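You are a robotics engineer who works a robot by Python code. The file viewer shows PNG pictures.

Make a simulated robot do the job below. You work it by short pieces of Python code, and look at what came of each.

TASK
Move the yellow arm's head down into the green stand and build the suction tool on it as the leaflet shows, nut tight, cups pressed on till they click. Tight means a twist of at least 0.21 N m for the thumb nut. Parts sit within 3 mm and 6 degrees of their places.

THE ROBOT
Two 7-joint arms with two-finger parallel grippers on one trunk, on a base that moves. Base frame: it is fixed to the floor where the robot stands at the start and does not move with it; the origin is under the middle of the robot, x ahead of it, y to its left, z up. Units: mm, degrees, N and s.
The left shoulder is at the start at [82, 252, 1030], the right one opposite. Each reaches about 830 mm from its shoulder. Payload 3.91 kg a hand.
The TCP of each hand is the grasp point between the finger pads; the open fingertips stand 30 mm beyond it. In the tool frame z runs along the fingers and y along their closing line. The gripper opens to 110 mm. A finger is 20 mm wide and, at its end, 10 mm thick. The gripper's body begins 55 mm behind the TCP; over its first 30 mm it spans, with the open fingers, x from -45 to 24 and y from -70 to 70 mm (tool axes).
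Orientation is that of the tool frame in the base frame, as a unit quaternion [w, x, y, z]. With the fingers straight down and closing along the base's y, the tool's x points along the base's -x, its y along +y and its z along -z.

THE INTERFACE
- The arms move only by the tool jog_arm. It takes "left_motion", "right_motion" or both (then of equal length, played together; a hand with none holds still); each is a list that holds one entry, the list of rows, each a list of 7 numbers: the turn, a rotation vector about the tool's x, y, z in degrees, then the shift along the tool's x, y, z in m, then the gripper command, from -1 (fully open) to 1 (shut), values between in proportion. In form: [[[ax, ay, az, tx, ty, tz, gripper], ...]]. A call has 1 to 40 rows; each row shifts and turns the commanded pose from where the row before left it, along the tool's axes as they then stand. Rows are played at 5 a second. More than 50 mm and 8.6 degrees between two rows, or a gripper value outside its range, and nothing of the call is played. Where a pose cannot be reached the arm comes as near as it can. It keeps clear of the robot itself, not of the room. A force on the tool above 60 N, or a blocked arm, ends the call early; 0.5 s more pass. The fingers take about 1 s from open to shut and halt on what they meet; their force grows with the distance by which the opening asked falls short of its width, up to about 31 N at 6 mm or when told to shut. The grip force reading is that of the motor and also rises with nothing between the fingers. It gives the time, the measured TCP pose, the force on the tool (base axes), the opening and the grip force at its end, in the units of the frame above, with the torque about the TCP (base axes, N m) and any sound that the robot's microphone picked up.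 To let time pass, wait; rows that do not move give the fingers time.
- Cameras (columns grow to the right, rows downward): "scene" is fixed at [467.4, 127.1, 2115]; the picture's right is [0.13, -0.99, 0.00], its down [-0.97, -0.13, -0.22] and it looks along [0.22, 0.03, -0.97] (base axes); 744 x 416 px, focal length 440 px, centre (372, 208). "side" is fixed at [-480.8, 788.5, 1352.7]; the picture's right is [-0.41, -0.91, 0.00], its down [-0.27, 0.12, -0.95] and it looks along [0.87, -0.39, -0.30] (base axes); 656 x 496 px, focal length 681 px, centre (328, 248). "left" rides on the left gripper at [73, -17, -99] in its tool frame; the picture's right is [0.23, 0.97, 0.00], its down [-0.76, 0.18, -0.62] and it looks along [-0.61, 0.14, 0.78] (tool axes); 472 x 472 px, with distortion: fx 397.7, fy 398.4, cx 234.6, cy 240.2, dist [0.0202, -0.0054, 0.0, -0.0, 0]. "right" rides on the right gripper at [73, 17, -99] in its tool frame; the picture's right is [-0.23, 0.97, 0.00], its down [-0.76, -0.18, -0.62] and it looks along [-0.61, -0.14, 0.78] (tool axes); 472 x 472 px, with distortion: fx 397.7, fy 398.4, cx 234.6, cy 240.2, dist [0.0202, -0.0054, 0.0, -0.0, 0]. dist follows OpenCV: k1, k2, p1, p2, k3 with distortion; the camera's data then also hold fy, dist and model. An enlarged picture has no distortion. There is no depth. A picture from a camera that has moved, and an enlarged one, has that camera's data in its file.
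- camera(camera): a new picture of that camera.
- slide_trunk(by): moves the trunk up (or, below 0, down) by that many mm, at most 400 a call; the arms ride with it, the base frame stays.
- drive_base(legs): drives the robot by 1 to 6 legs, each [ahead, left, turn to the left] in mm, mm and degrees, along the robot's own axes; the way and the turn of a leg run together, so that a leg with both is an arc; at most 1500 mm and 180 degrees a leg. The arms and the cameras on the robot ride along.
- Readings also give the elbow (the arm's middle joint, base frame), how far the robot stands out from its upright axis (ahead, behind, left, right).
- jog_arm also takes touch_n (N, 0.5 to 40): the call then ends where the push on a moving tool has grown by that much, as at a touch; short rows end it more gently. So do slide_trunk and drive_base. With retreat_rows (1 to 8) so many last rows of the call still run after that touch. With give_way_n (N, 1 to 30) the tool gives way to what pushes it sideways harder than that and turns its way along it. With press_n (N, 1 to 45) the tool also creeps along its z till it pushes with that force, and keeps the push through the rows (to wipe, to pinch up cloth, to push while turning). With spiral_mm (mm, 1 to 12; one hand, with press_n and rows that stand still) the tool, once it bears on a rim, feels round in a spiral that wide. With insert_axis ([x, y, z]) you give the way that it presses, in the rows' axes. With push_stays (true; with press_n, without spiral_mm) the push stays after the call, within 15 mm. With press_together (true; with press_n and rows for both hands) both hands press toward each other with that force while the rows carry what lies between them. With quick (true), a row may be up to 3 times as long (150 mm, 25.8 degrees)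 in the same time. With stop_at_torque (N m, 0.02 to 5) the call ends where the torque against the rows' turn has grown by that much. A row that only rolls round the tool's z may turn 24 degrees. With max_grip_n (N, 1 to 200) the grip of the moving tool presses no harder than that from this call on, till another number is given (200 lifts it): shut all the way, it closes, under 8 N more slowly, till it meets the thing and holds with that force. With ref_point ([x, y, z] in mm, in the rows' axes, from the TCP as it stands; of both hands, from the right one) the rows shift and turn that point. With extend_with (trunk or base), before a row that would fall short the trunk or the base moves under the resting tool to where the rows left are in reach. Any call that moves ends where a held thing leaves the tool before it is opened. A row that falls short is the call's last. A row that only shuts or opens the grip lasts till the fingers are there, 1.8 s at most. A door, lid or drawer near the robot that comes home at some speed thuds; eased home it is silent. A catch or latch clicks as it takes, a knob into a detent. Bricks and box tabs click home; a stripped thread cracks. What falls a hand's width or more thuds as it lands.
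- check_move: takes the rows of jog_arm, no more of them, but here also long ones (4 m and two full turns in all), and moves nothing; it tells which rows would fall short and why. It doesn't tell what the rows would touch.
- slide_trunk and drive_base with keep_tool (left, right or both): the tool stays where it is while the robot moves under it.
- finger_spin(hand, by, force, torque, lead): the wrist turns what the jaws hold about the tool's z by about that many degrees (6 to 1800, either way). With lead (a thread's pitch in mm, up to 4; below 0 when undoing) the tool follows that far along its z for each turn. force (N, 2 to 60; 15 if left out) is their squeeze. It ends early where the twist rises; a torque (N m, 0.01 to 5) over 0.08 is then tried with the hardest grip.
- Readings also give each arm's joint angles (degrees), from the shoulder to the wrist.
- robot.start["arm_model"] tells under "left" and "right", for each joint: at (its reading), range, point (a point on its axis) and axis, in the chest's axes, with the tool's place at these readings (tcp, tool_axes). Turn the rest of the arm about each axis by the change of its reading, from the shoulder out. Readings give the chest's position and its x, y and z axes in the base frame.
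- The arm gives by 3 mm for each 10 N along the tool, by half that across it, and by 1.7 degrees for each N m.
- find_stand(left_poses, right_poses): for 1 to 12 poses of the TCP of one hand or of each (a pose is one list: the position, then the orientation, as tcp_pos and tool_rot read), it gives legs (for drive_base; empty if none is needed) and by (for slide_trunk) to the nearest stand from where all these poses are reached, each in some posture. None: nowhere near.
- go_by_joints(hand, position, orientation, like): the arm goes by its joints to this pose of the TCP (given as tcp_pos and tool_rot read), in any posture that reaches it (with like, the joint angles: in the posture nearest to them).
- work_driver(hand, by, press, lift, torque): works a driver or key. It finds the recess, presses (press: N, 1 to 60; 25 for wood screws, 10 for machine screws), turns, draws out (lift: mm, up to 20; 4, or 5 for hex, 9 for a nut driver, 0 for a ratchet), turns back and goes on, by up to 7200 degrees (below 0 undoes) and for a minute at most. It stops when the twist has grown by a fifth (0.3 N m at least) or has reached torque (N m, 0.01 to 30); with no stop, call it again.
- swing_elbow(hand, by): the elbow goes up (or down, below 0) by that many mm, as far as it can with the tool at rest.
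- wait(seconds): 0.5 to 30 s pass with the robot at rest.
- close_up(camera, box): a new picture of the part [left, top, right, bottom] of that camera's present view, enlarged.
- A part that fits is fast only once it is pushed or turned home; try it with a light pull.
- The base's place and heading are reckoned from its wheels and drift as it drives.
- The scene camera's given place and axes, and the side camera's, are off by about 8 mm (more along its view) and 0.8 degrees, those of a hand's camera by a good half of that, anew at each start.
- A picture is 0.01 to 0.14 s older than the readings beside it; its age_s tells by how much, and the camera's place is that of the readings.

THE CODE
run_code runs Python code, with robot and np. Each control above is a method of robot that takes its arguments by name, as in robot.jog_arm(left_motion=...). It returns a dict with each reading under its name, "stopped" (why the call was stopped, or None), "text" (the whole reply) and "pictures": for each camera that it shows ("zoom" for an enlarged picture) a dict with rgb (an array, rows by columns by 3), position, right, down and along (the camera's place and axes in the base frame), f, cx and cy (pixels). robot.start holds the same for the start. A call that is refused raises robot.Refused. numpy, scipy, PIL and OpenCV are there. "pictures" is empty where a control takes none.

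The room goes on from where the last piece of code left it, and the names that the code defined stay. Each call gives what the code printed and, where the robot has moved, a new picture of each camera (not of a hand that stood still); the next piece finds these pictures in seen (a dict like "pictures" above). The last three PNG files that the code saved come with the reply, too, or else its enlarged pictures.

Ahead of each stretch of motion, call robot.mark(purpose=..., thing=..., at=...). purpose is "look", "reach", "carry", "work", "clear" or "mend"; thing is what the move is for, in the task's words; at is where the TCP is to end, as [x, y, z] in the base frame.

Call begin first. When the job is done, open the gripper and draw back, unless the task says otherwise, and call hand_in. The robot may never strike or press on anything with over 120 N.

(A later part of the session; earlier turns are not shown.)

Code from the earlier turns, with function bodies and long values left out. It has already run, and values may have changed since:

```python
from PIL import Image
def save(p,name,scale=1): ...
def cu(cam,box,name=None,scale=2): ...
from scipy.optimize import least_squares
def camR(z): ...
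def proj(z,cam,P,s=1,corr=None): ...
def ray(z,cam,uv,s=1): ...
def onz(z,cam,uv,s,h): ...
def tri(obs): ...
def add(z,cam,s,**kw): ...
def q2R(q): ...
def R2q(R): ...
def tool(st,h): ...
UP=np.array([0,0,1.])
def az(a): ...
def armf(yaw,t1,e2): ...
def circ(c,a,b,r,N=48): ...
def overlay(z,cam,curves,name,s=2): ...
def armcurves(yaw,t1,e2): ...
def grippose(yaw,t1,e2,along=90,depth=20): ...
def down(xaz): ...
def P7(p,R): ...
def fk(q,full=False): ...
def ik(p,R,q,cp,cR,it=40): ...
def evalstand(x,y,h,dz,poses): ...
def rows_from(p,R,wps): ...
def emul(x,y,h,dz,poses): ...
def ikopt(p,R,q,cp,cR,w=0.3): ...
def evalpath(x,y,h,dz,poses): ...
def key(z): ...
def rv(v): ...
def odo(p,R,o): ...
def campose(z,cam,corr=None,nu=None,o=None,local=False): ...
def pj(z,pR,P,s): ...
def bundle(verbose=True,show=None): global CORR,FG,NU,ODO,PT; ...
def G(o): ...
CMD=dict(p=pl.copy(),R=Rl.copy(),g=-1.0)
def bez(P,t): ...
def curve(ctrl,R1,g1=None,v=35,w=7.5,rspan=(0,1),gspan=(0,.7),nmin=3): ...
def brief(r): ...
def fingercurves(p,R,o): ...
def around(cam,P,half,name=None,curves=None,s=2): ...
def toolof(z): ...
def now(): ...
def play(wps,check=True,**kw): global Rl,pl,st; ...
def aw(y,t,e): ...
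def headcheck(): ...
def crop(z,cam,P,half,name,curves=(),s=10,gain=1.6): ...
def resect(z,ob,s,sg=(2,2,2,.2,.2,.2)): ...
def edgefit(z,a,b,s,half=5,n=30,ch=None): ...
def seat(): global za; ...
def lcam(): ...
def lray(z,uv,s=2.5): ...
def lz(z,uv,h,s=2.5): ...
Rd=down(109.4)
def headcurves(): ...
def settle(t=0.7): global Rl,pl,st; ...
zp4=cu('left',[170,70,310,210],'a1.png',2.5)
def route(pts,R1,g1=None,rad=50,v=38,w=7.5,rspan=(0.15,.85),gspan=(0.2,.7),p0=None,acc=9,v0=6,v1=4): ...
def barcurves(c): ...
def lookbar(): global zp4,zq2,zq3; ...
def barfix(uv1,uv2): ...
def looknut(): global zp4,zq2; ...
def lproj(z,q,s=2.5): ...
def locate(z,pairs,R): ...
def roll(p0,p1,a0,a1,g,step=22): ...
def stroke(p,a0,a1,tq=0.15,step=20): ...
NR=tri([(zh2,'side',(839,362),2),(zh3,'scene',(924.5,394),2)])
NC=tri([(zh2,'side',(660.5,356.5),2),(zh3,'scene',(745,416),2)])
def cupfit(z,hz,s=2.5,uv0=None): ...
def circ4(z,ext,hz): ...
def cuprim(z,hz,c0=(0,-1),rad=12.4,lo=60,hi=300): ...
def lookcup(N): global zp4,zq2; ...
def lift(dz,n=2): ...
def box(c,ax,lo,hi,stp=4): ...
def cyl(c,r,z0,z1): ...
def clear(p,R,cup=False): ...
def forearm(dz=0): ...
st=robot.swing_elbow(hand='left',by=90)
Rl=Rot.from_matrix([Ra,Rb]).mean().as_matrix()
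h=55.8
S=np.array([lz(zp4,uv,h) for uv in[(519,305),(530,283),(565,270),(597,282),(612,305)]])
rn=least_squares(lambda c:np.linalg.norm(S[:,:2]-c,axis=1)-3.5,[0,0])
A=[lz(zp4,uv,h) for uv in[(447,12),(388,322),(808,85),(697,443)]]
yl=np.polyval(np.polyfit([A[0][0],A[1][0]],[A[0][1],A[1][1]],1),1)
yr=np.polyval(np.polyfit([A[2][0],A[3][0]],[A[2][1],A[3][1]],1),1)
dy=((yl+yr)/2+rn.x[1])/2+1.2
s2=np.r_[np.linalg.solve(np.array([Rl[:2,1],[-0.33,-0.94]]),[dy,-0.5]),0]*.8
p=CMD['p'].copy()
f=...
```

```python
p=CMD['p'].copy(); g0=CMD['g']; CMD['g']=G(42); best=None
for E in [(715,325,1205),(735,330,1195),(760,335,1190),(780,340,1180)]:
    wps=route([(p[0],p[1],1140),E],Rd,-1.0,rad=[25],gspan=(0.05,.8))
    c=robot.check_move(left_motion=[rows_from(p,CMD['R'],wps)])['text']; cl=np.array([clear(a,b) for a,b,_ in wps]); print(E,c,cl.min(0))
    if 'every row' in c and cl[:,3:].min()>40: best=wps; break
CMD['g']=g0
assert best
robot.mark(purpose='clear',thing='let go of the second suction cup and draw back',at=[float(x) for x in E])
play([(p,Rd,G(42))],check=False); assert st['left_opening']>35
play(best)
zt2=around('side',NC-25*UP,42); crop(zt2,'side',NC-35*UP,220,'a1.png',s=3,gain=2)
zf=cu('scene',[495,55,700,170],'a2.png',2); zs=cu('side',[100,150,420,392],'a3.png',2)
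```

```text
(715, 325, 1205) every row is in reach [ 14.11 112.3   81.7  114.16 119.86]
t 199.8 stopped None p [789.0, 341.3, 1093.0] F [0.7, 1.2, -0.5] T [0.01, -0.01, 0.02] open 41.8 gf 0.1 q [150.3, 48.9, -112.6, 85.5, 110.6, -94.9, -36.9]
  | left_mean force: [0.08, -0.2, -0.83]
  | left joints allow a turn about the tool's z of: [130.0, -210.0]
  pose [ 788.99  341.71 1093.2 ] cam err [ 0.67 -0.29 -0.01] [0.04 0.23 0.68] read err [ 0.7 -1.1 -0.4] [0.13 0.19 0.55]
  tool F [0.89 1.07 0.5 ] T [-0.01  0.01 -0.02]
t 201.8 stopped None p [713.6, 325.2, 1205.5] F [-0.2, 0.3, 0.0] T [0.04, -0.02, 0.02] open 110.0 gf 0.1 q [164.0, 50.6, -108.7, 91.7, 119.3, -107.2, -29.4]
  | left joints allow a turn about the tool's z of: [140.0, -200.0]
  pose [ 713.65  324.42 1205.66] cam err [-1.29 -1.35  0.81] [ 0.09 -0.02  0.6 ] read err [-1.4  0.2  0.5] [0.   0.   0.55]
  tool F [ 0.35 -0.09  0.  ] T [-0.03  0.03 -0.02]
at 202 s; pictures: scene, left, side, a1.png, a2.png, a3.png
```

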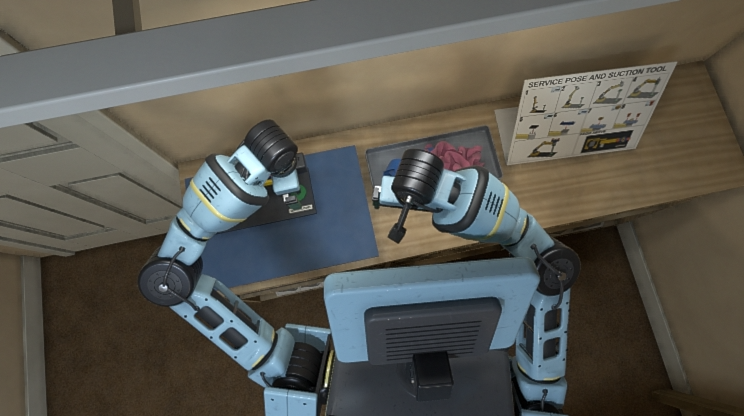

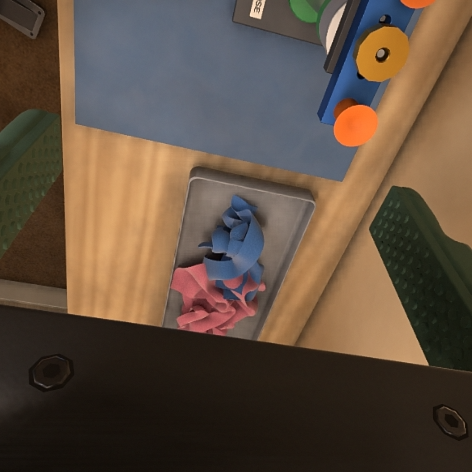

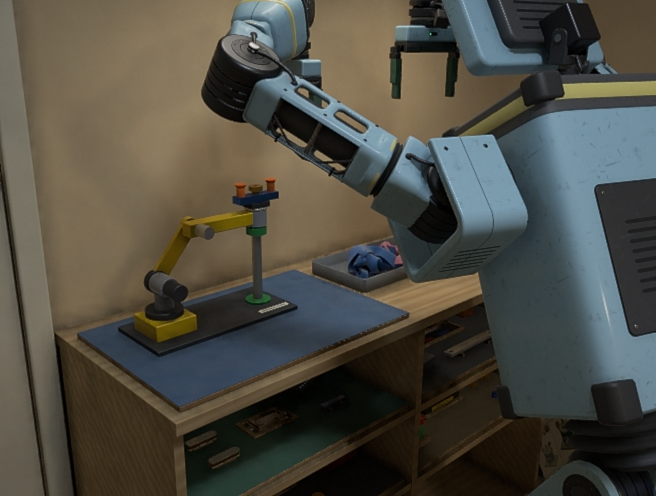

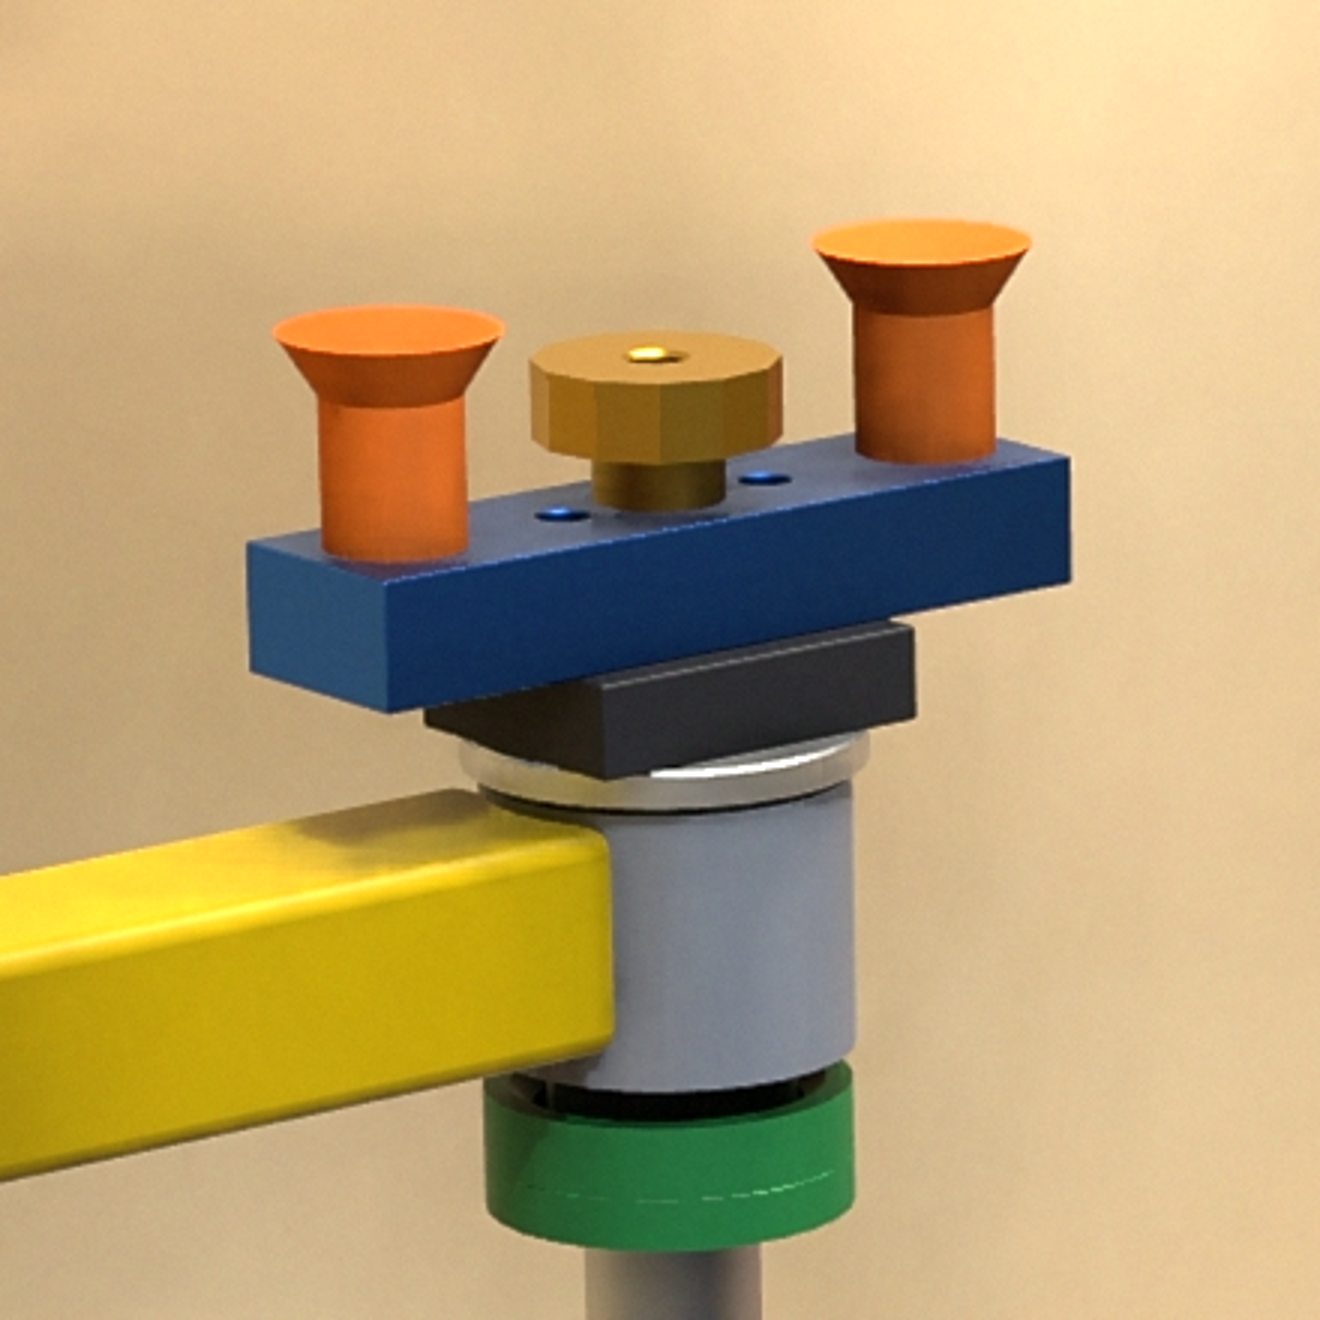

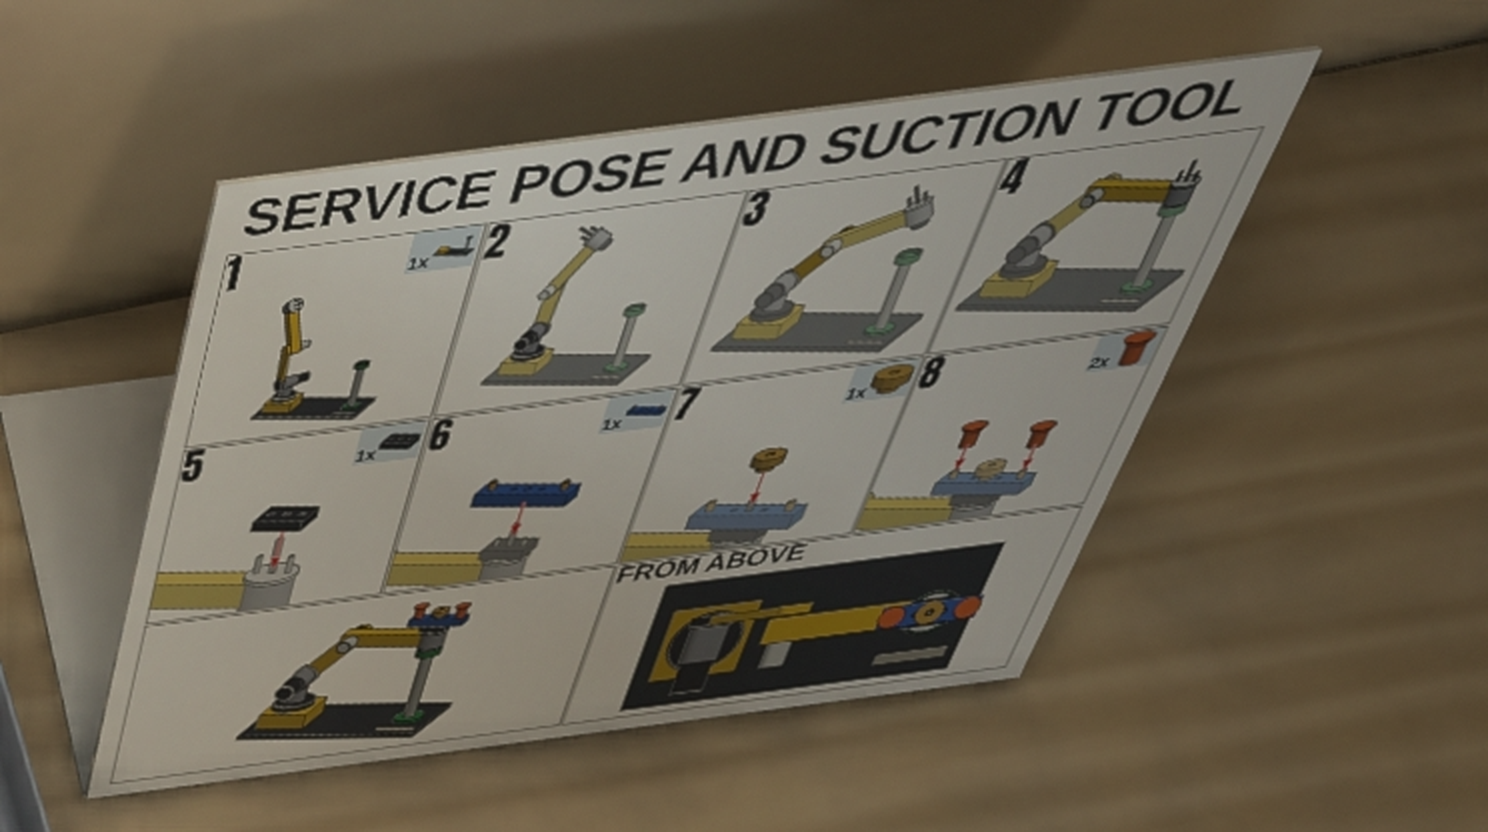

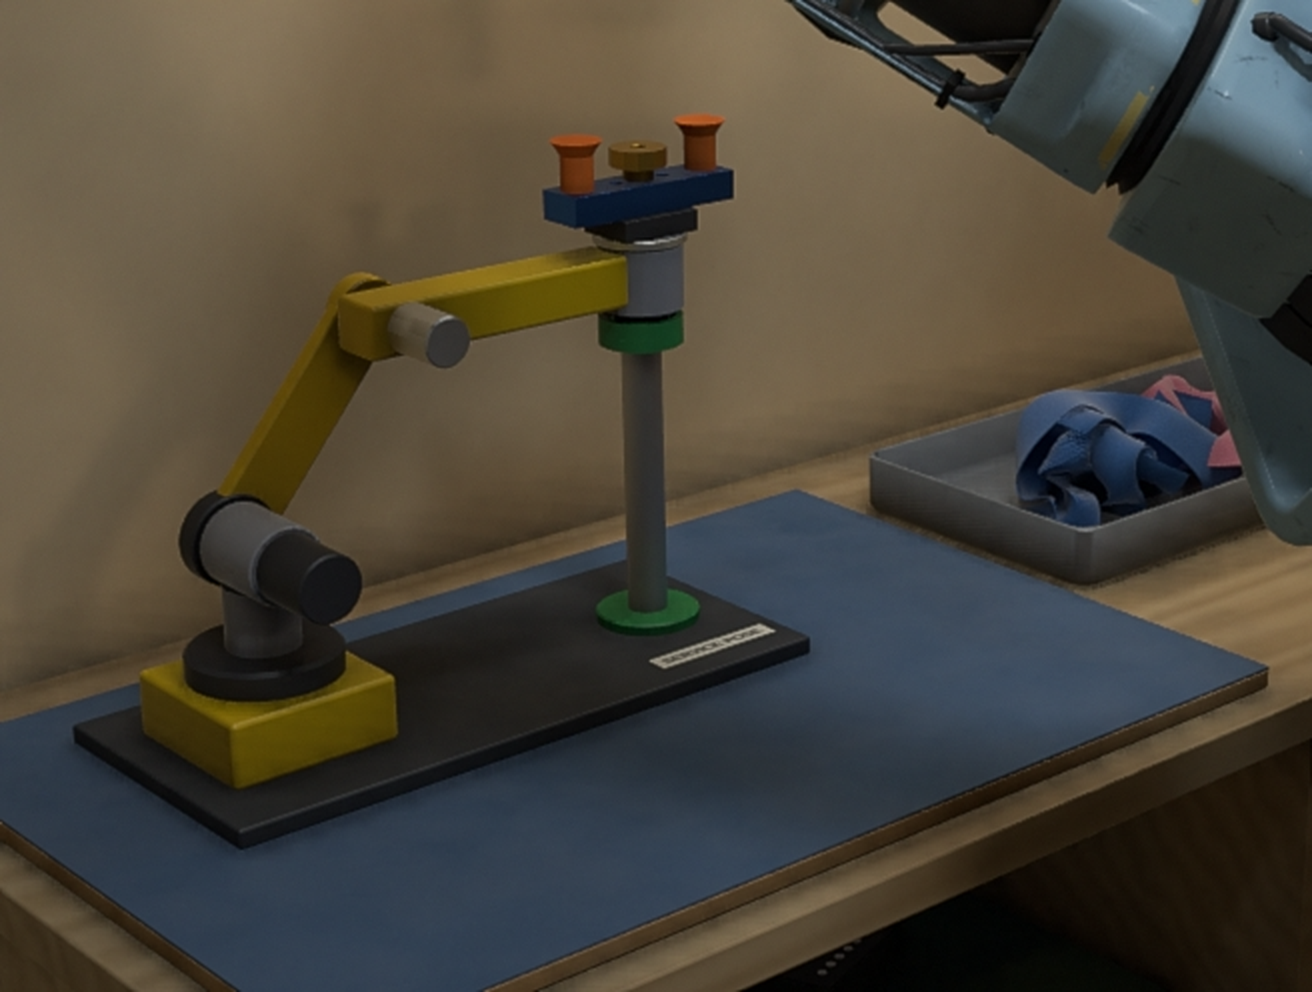

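```python
z=cu('scene',[535,135,575,157.4]); im=np.clip(np.asarray(z['rgb'])*1.8,0,255).astype(np.uint8); Image.fromarray(im).resize((1488,832),Image.BICUBIC).save('a1.png')
z=cu('scene',[635,72,675,94.4]); im=np.clip(np.asarray(z['rgb'])*1.8,0,255).astype(np.uint8); Image.fromarray(im).resize((1488,832),Image.BICUBIC).save('a2.png')
```

```text
at 202 s; pictures: a1.png, a2.png
```

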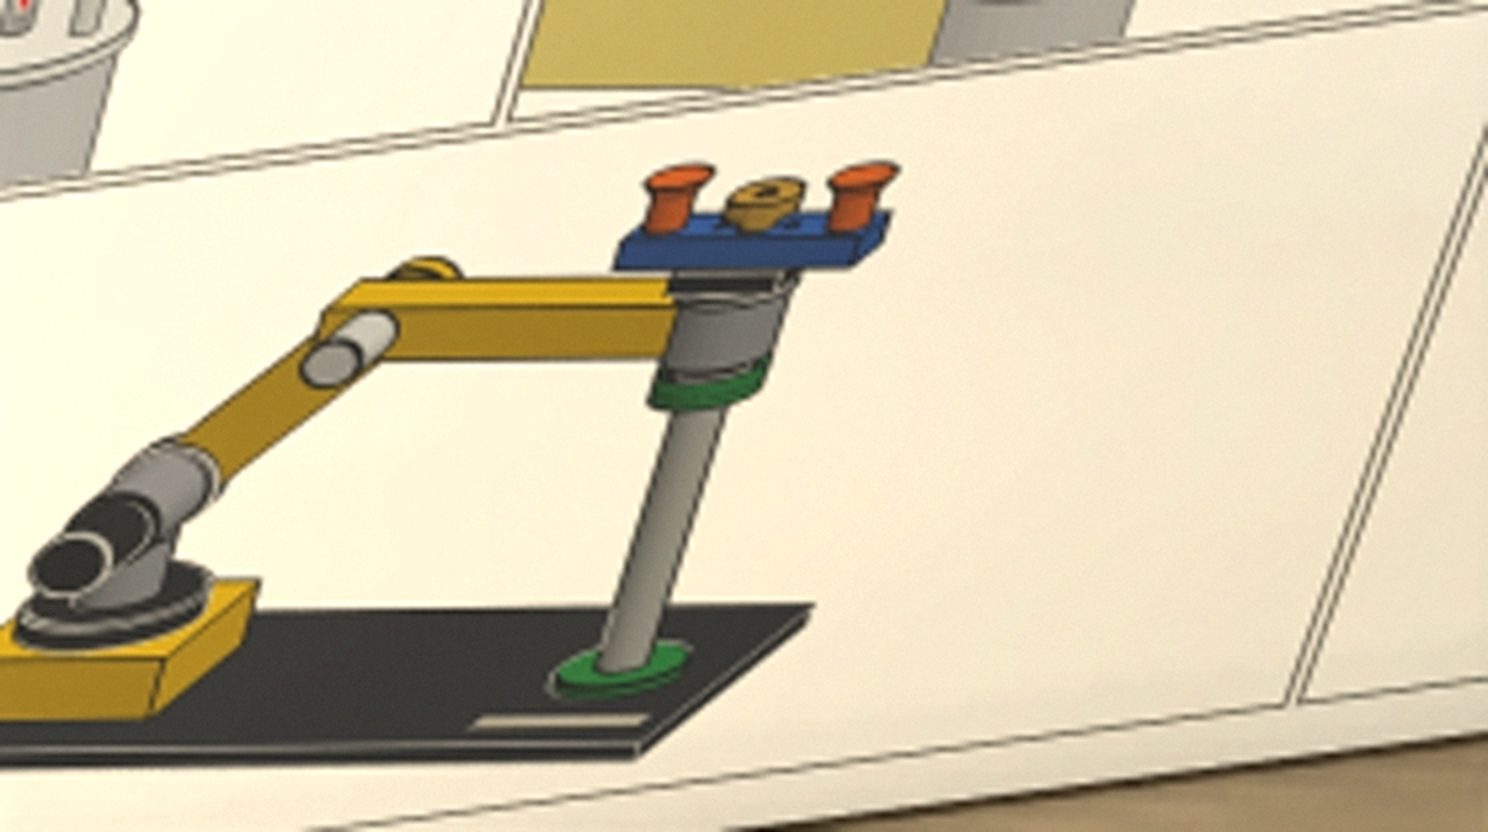

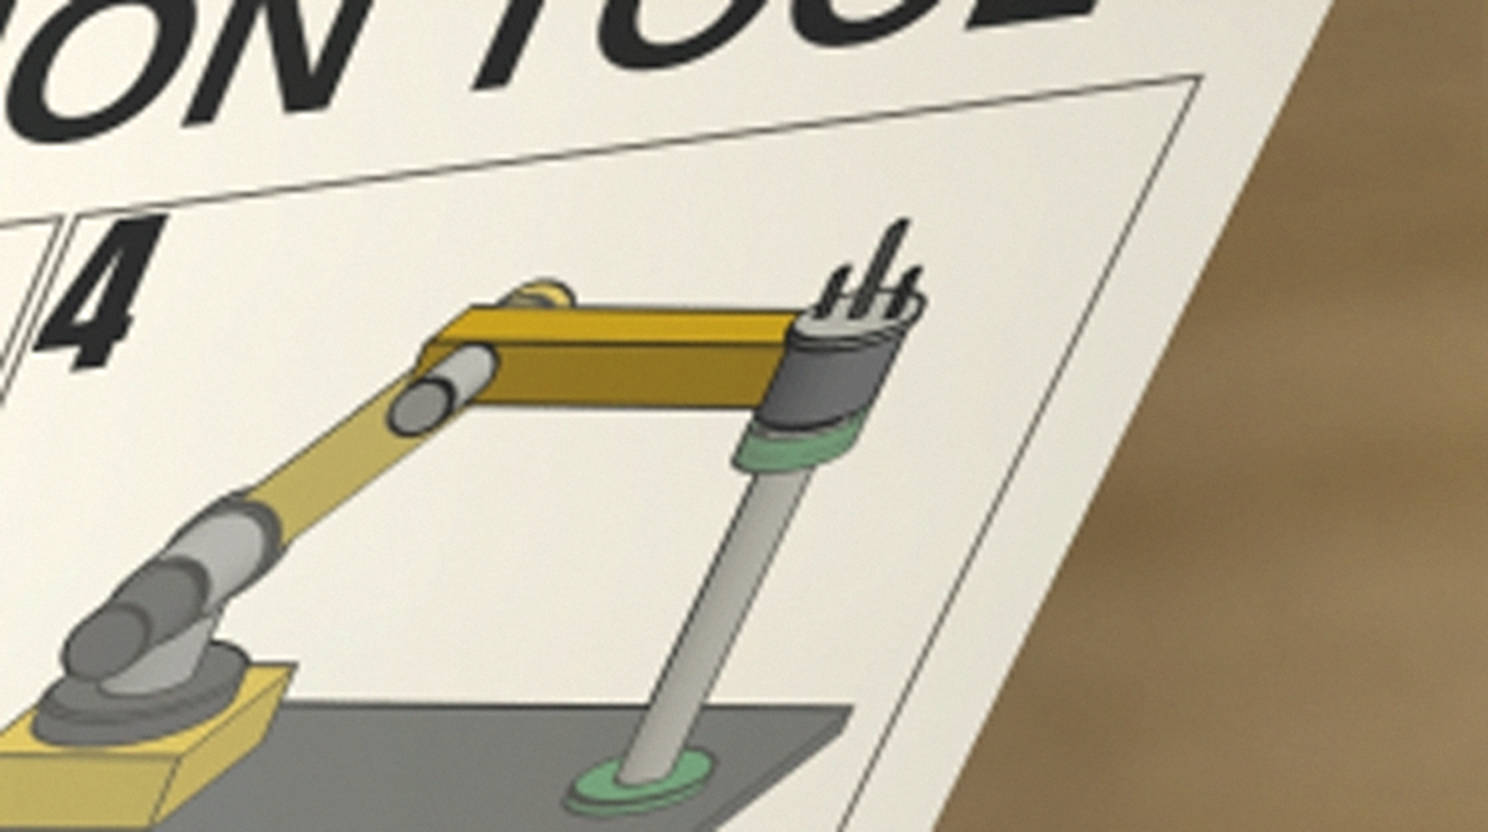

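Request:
hand_in()

```text
Handed in.
```

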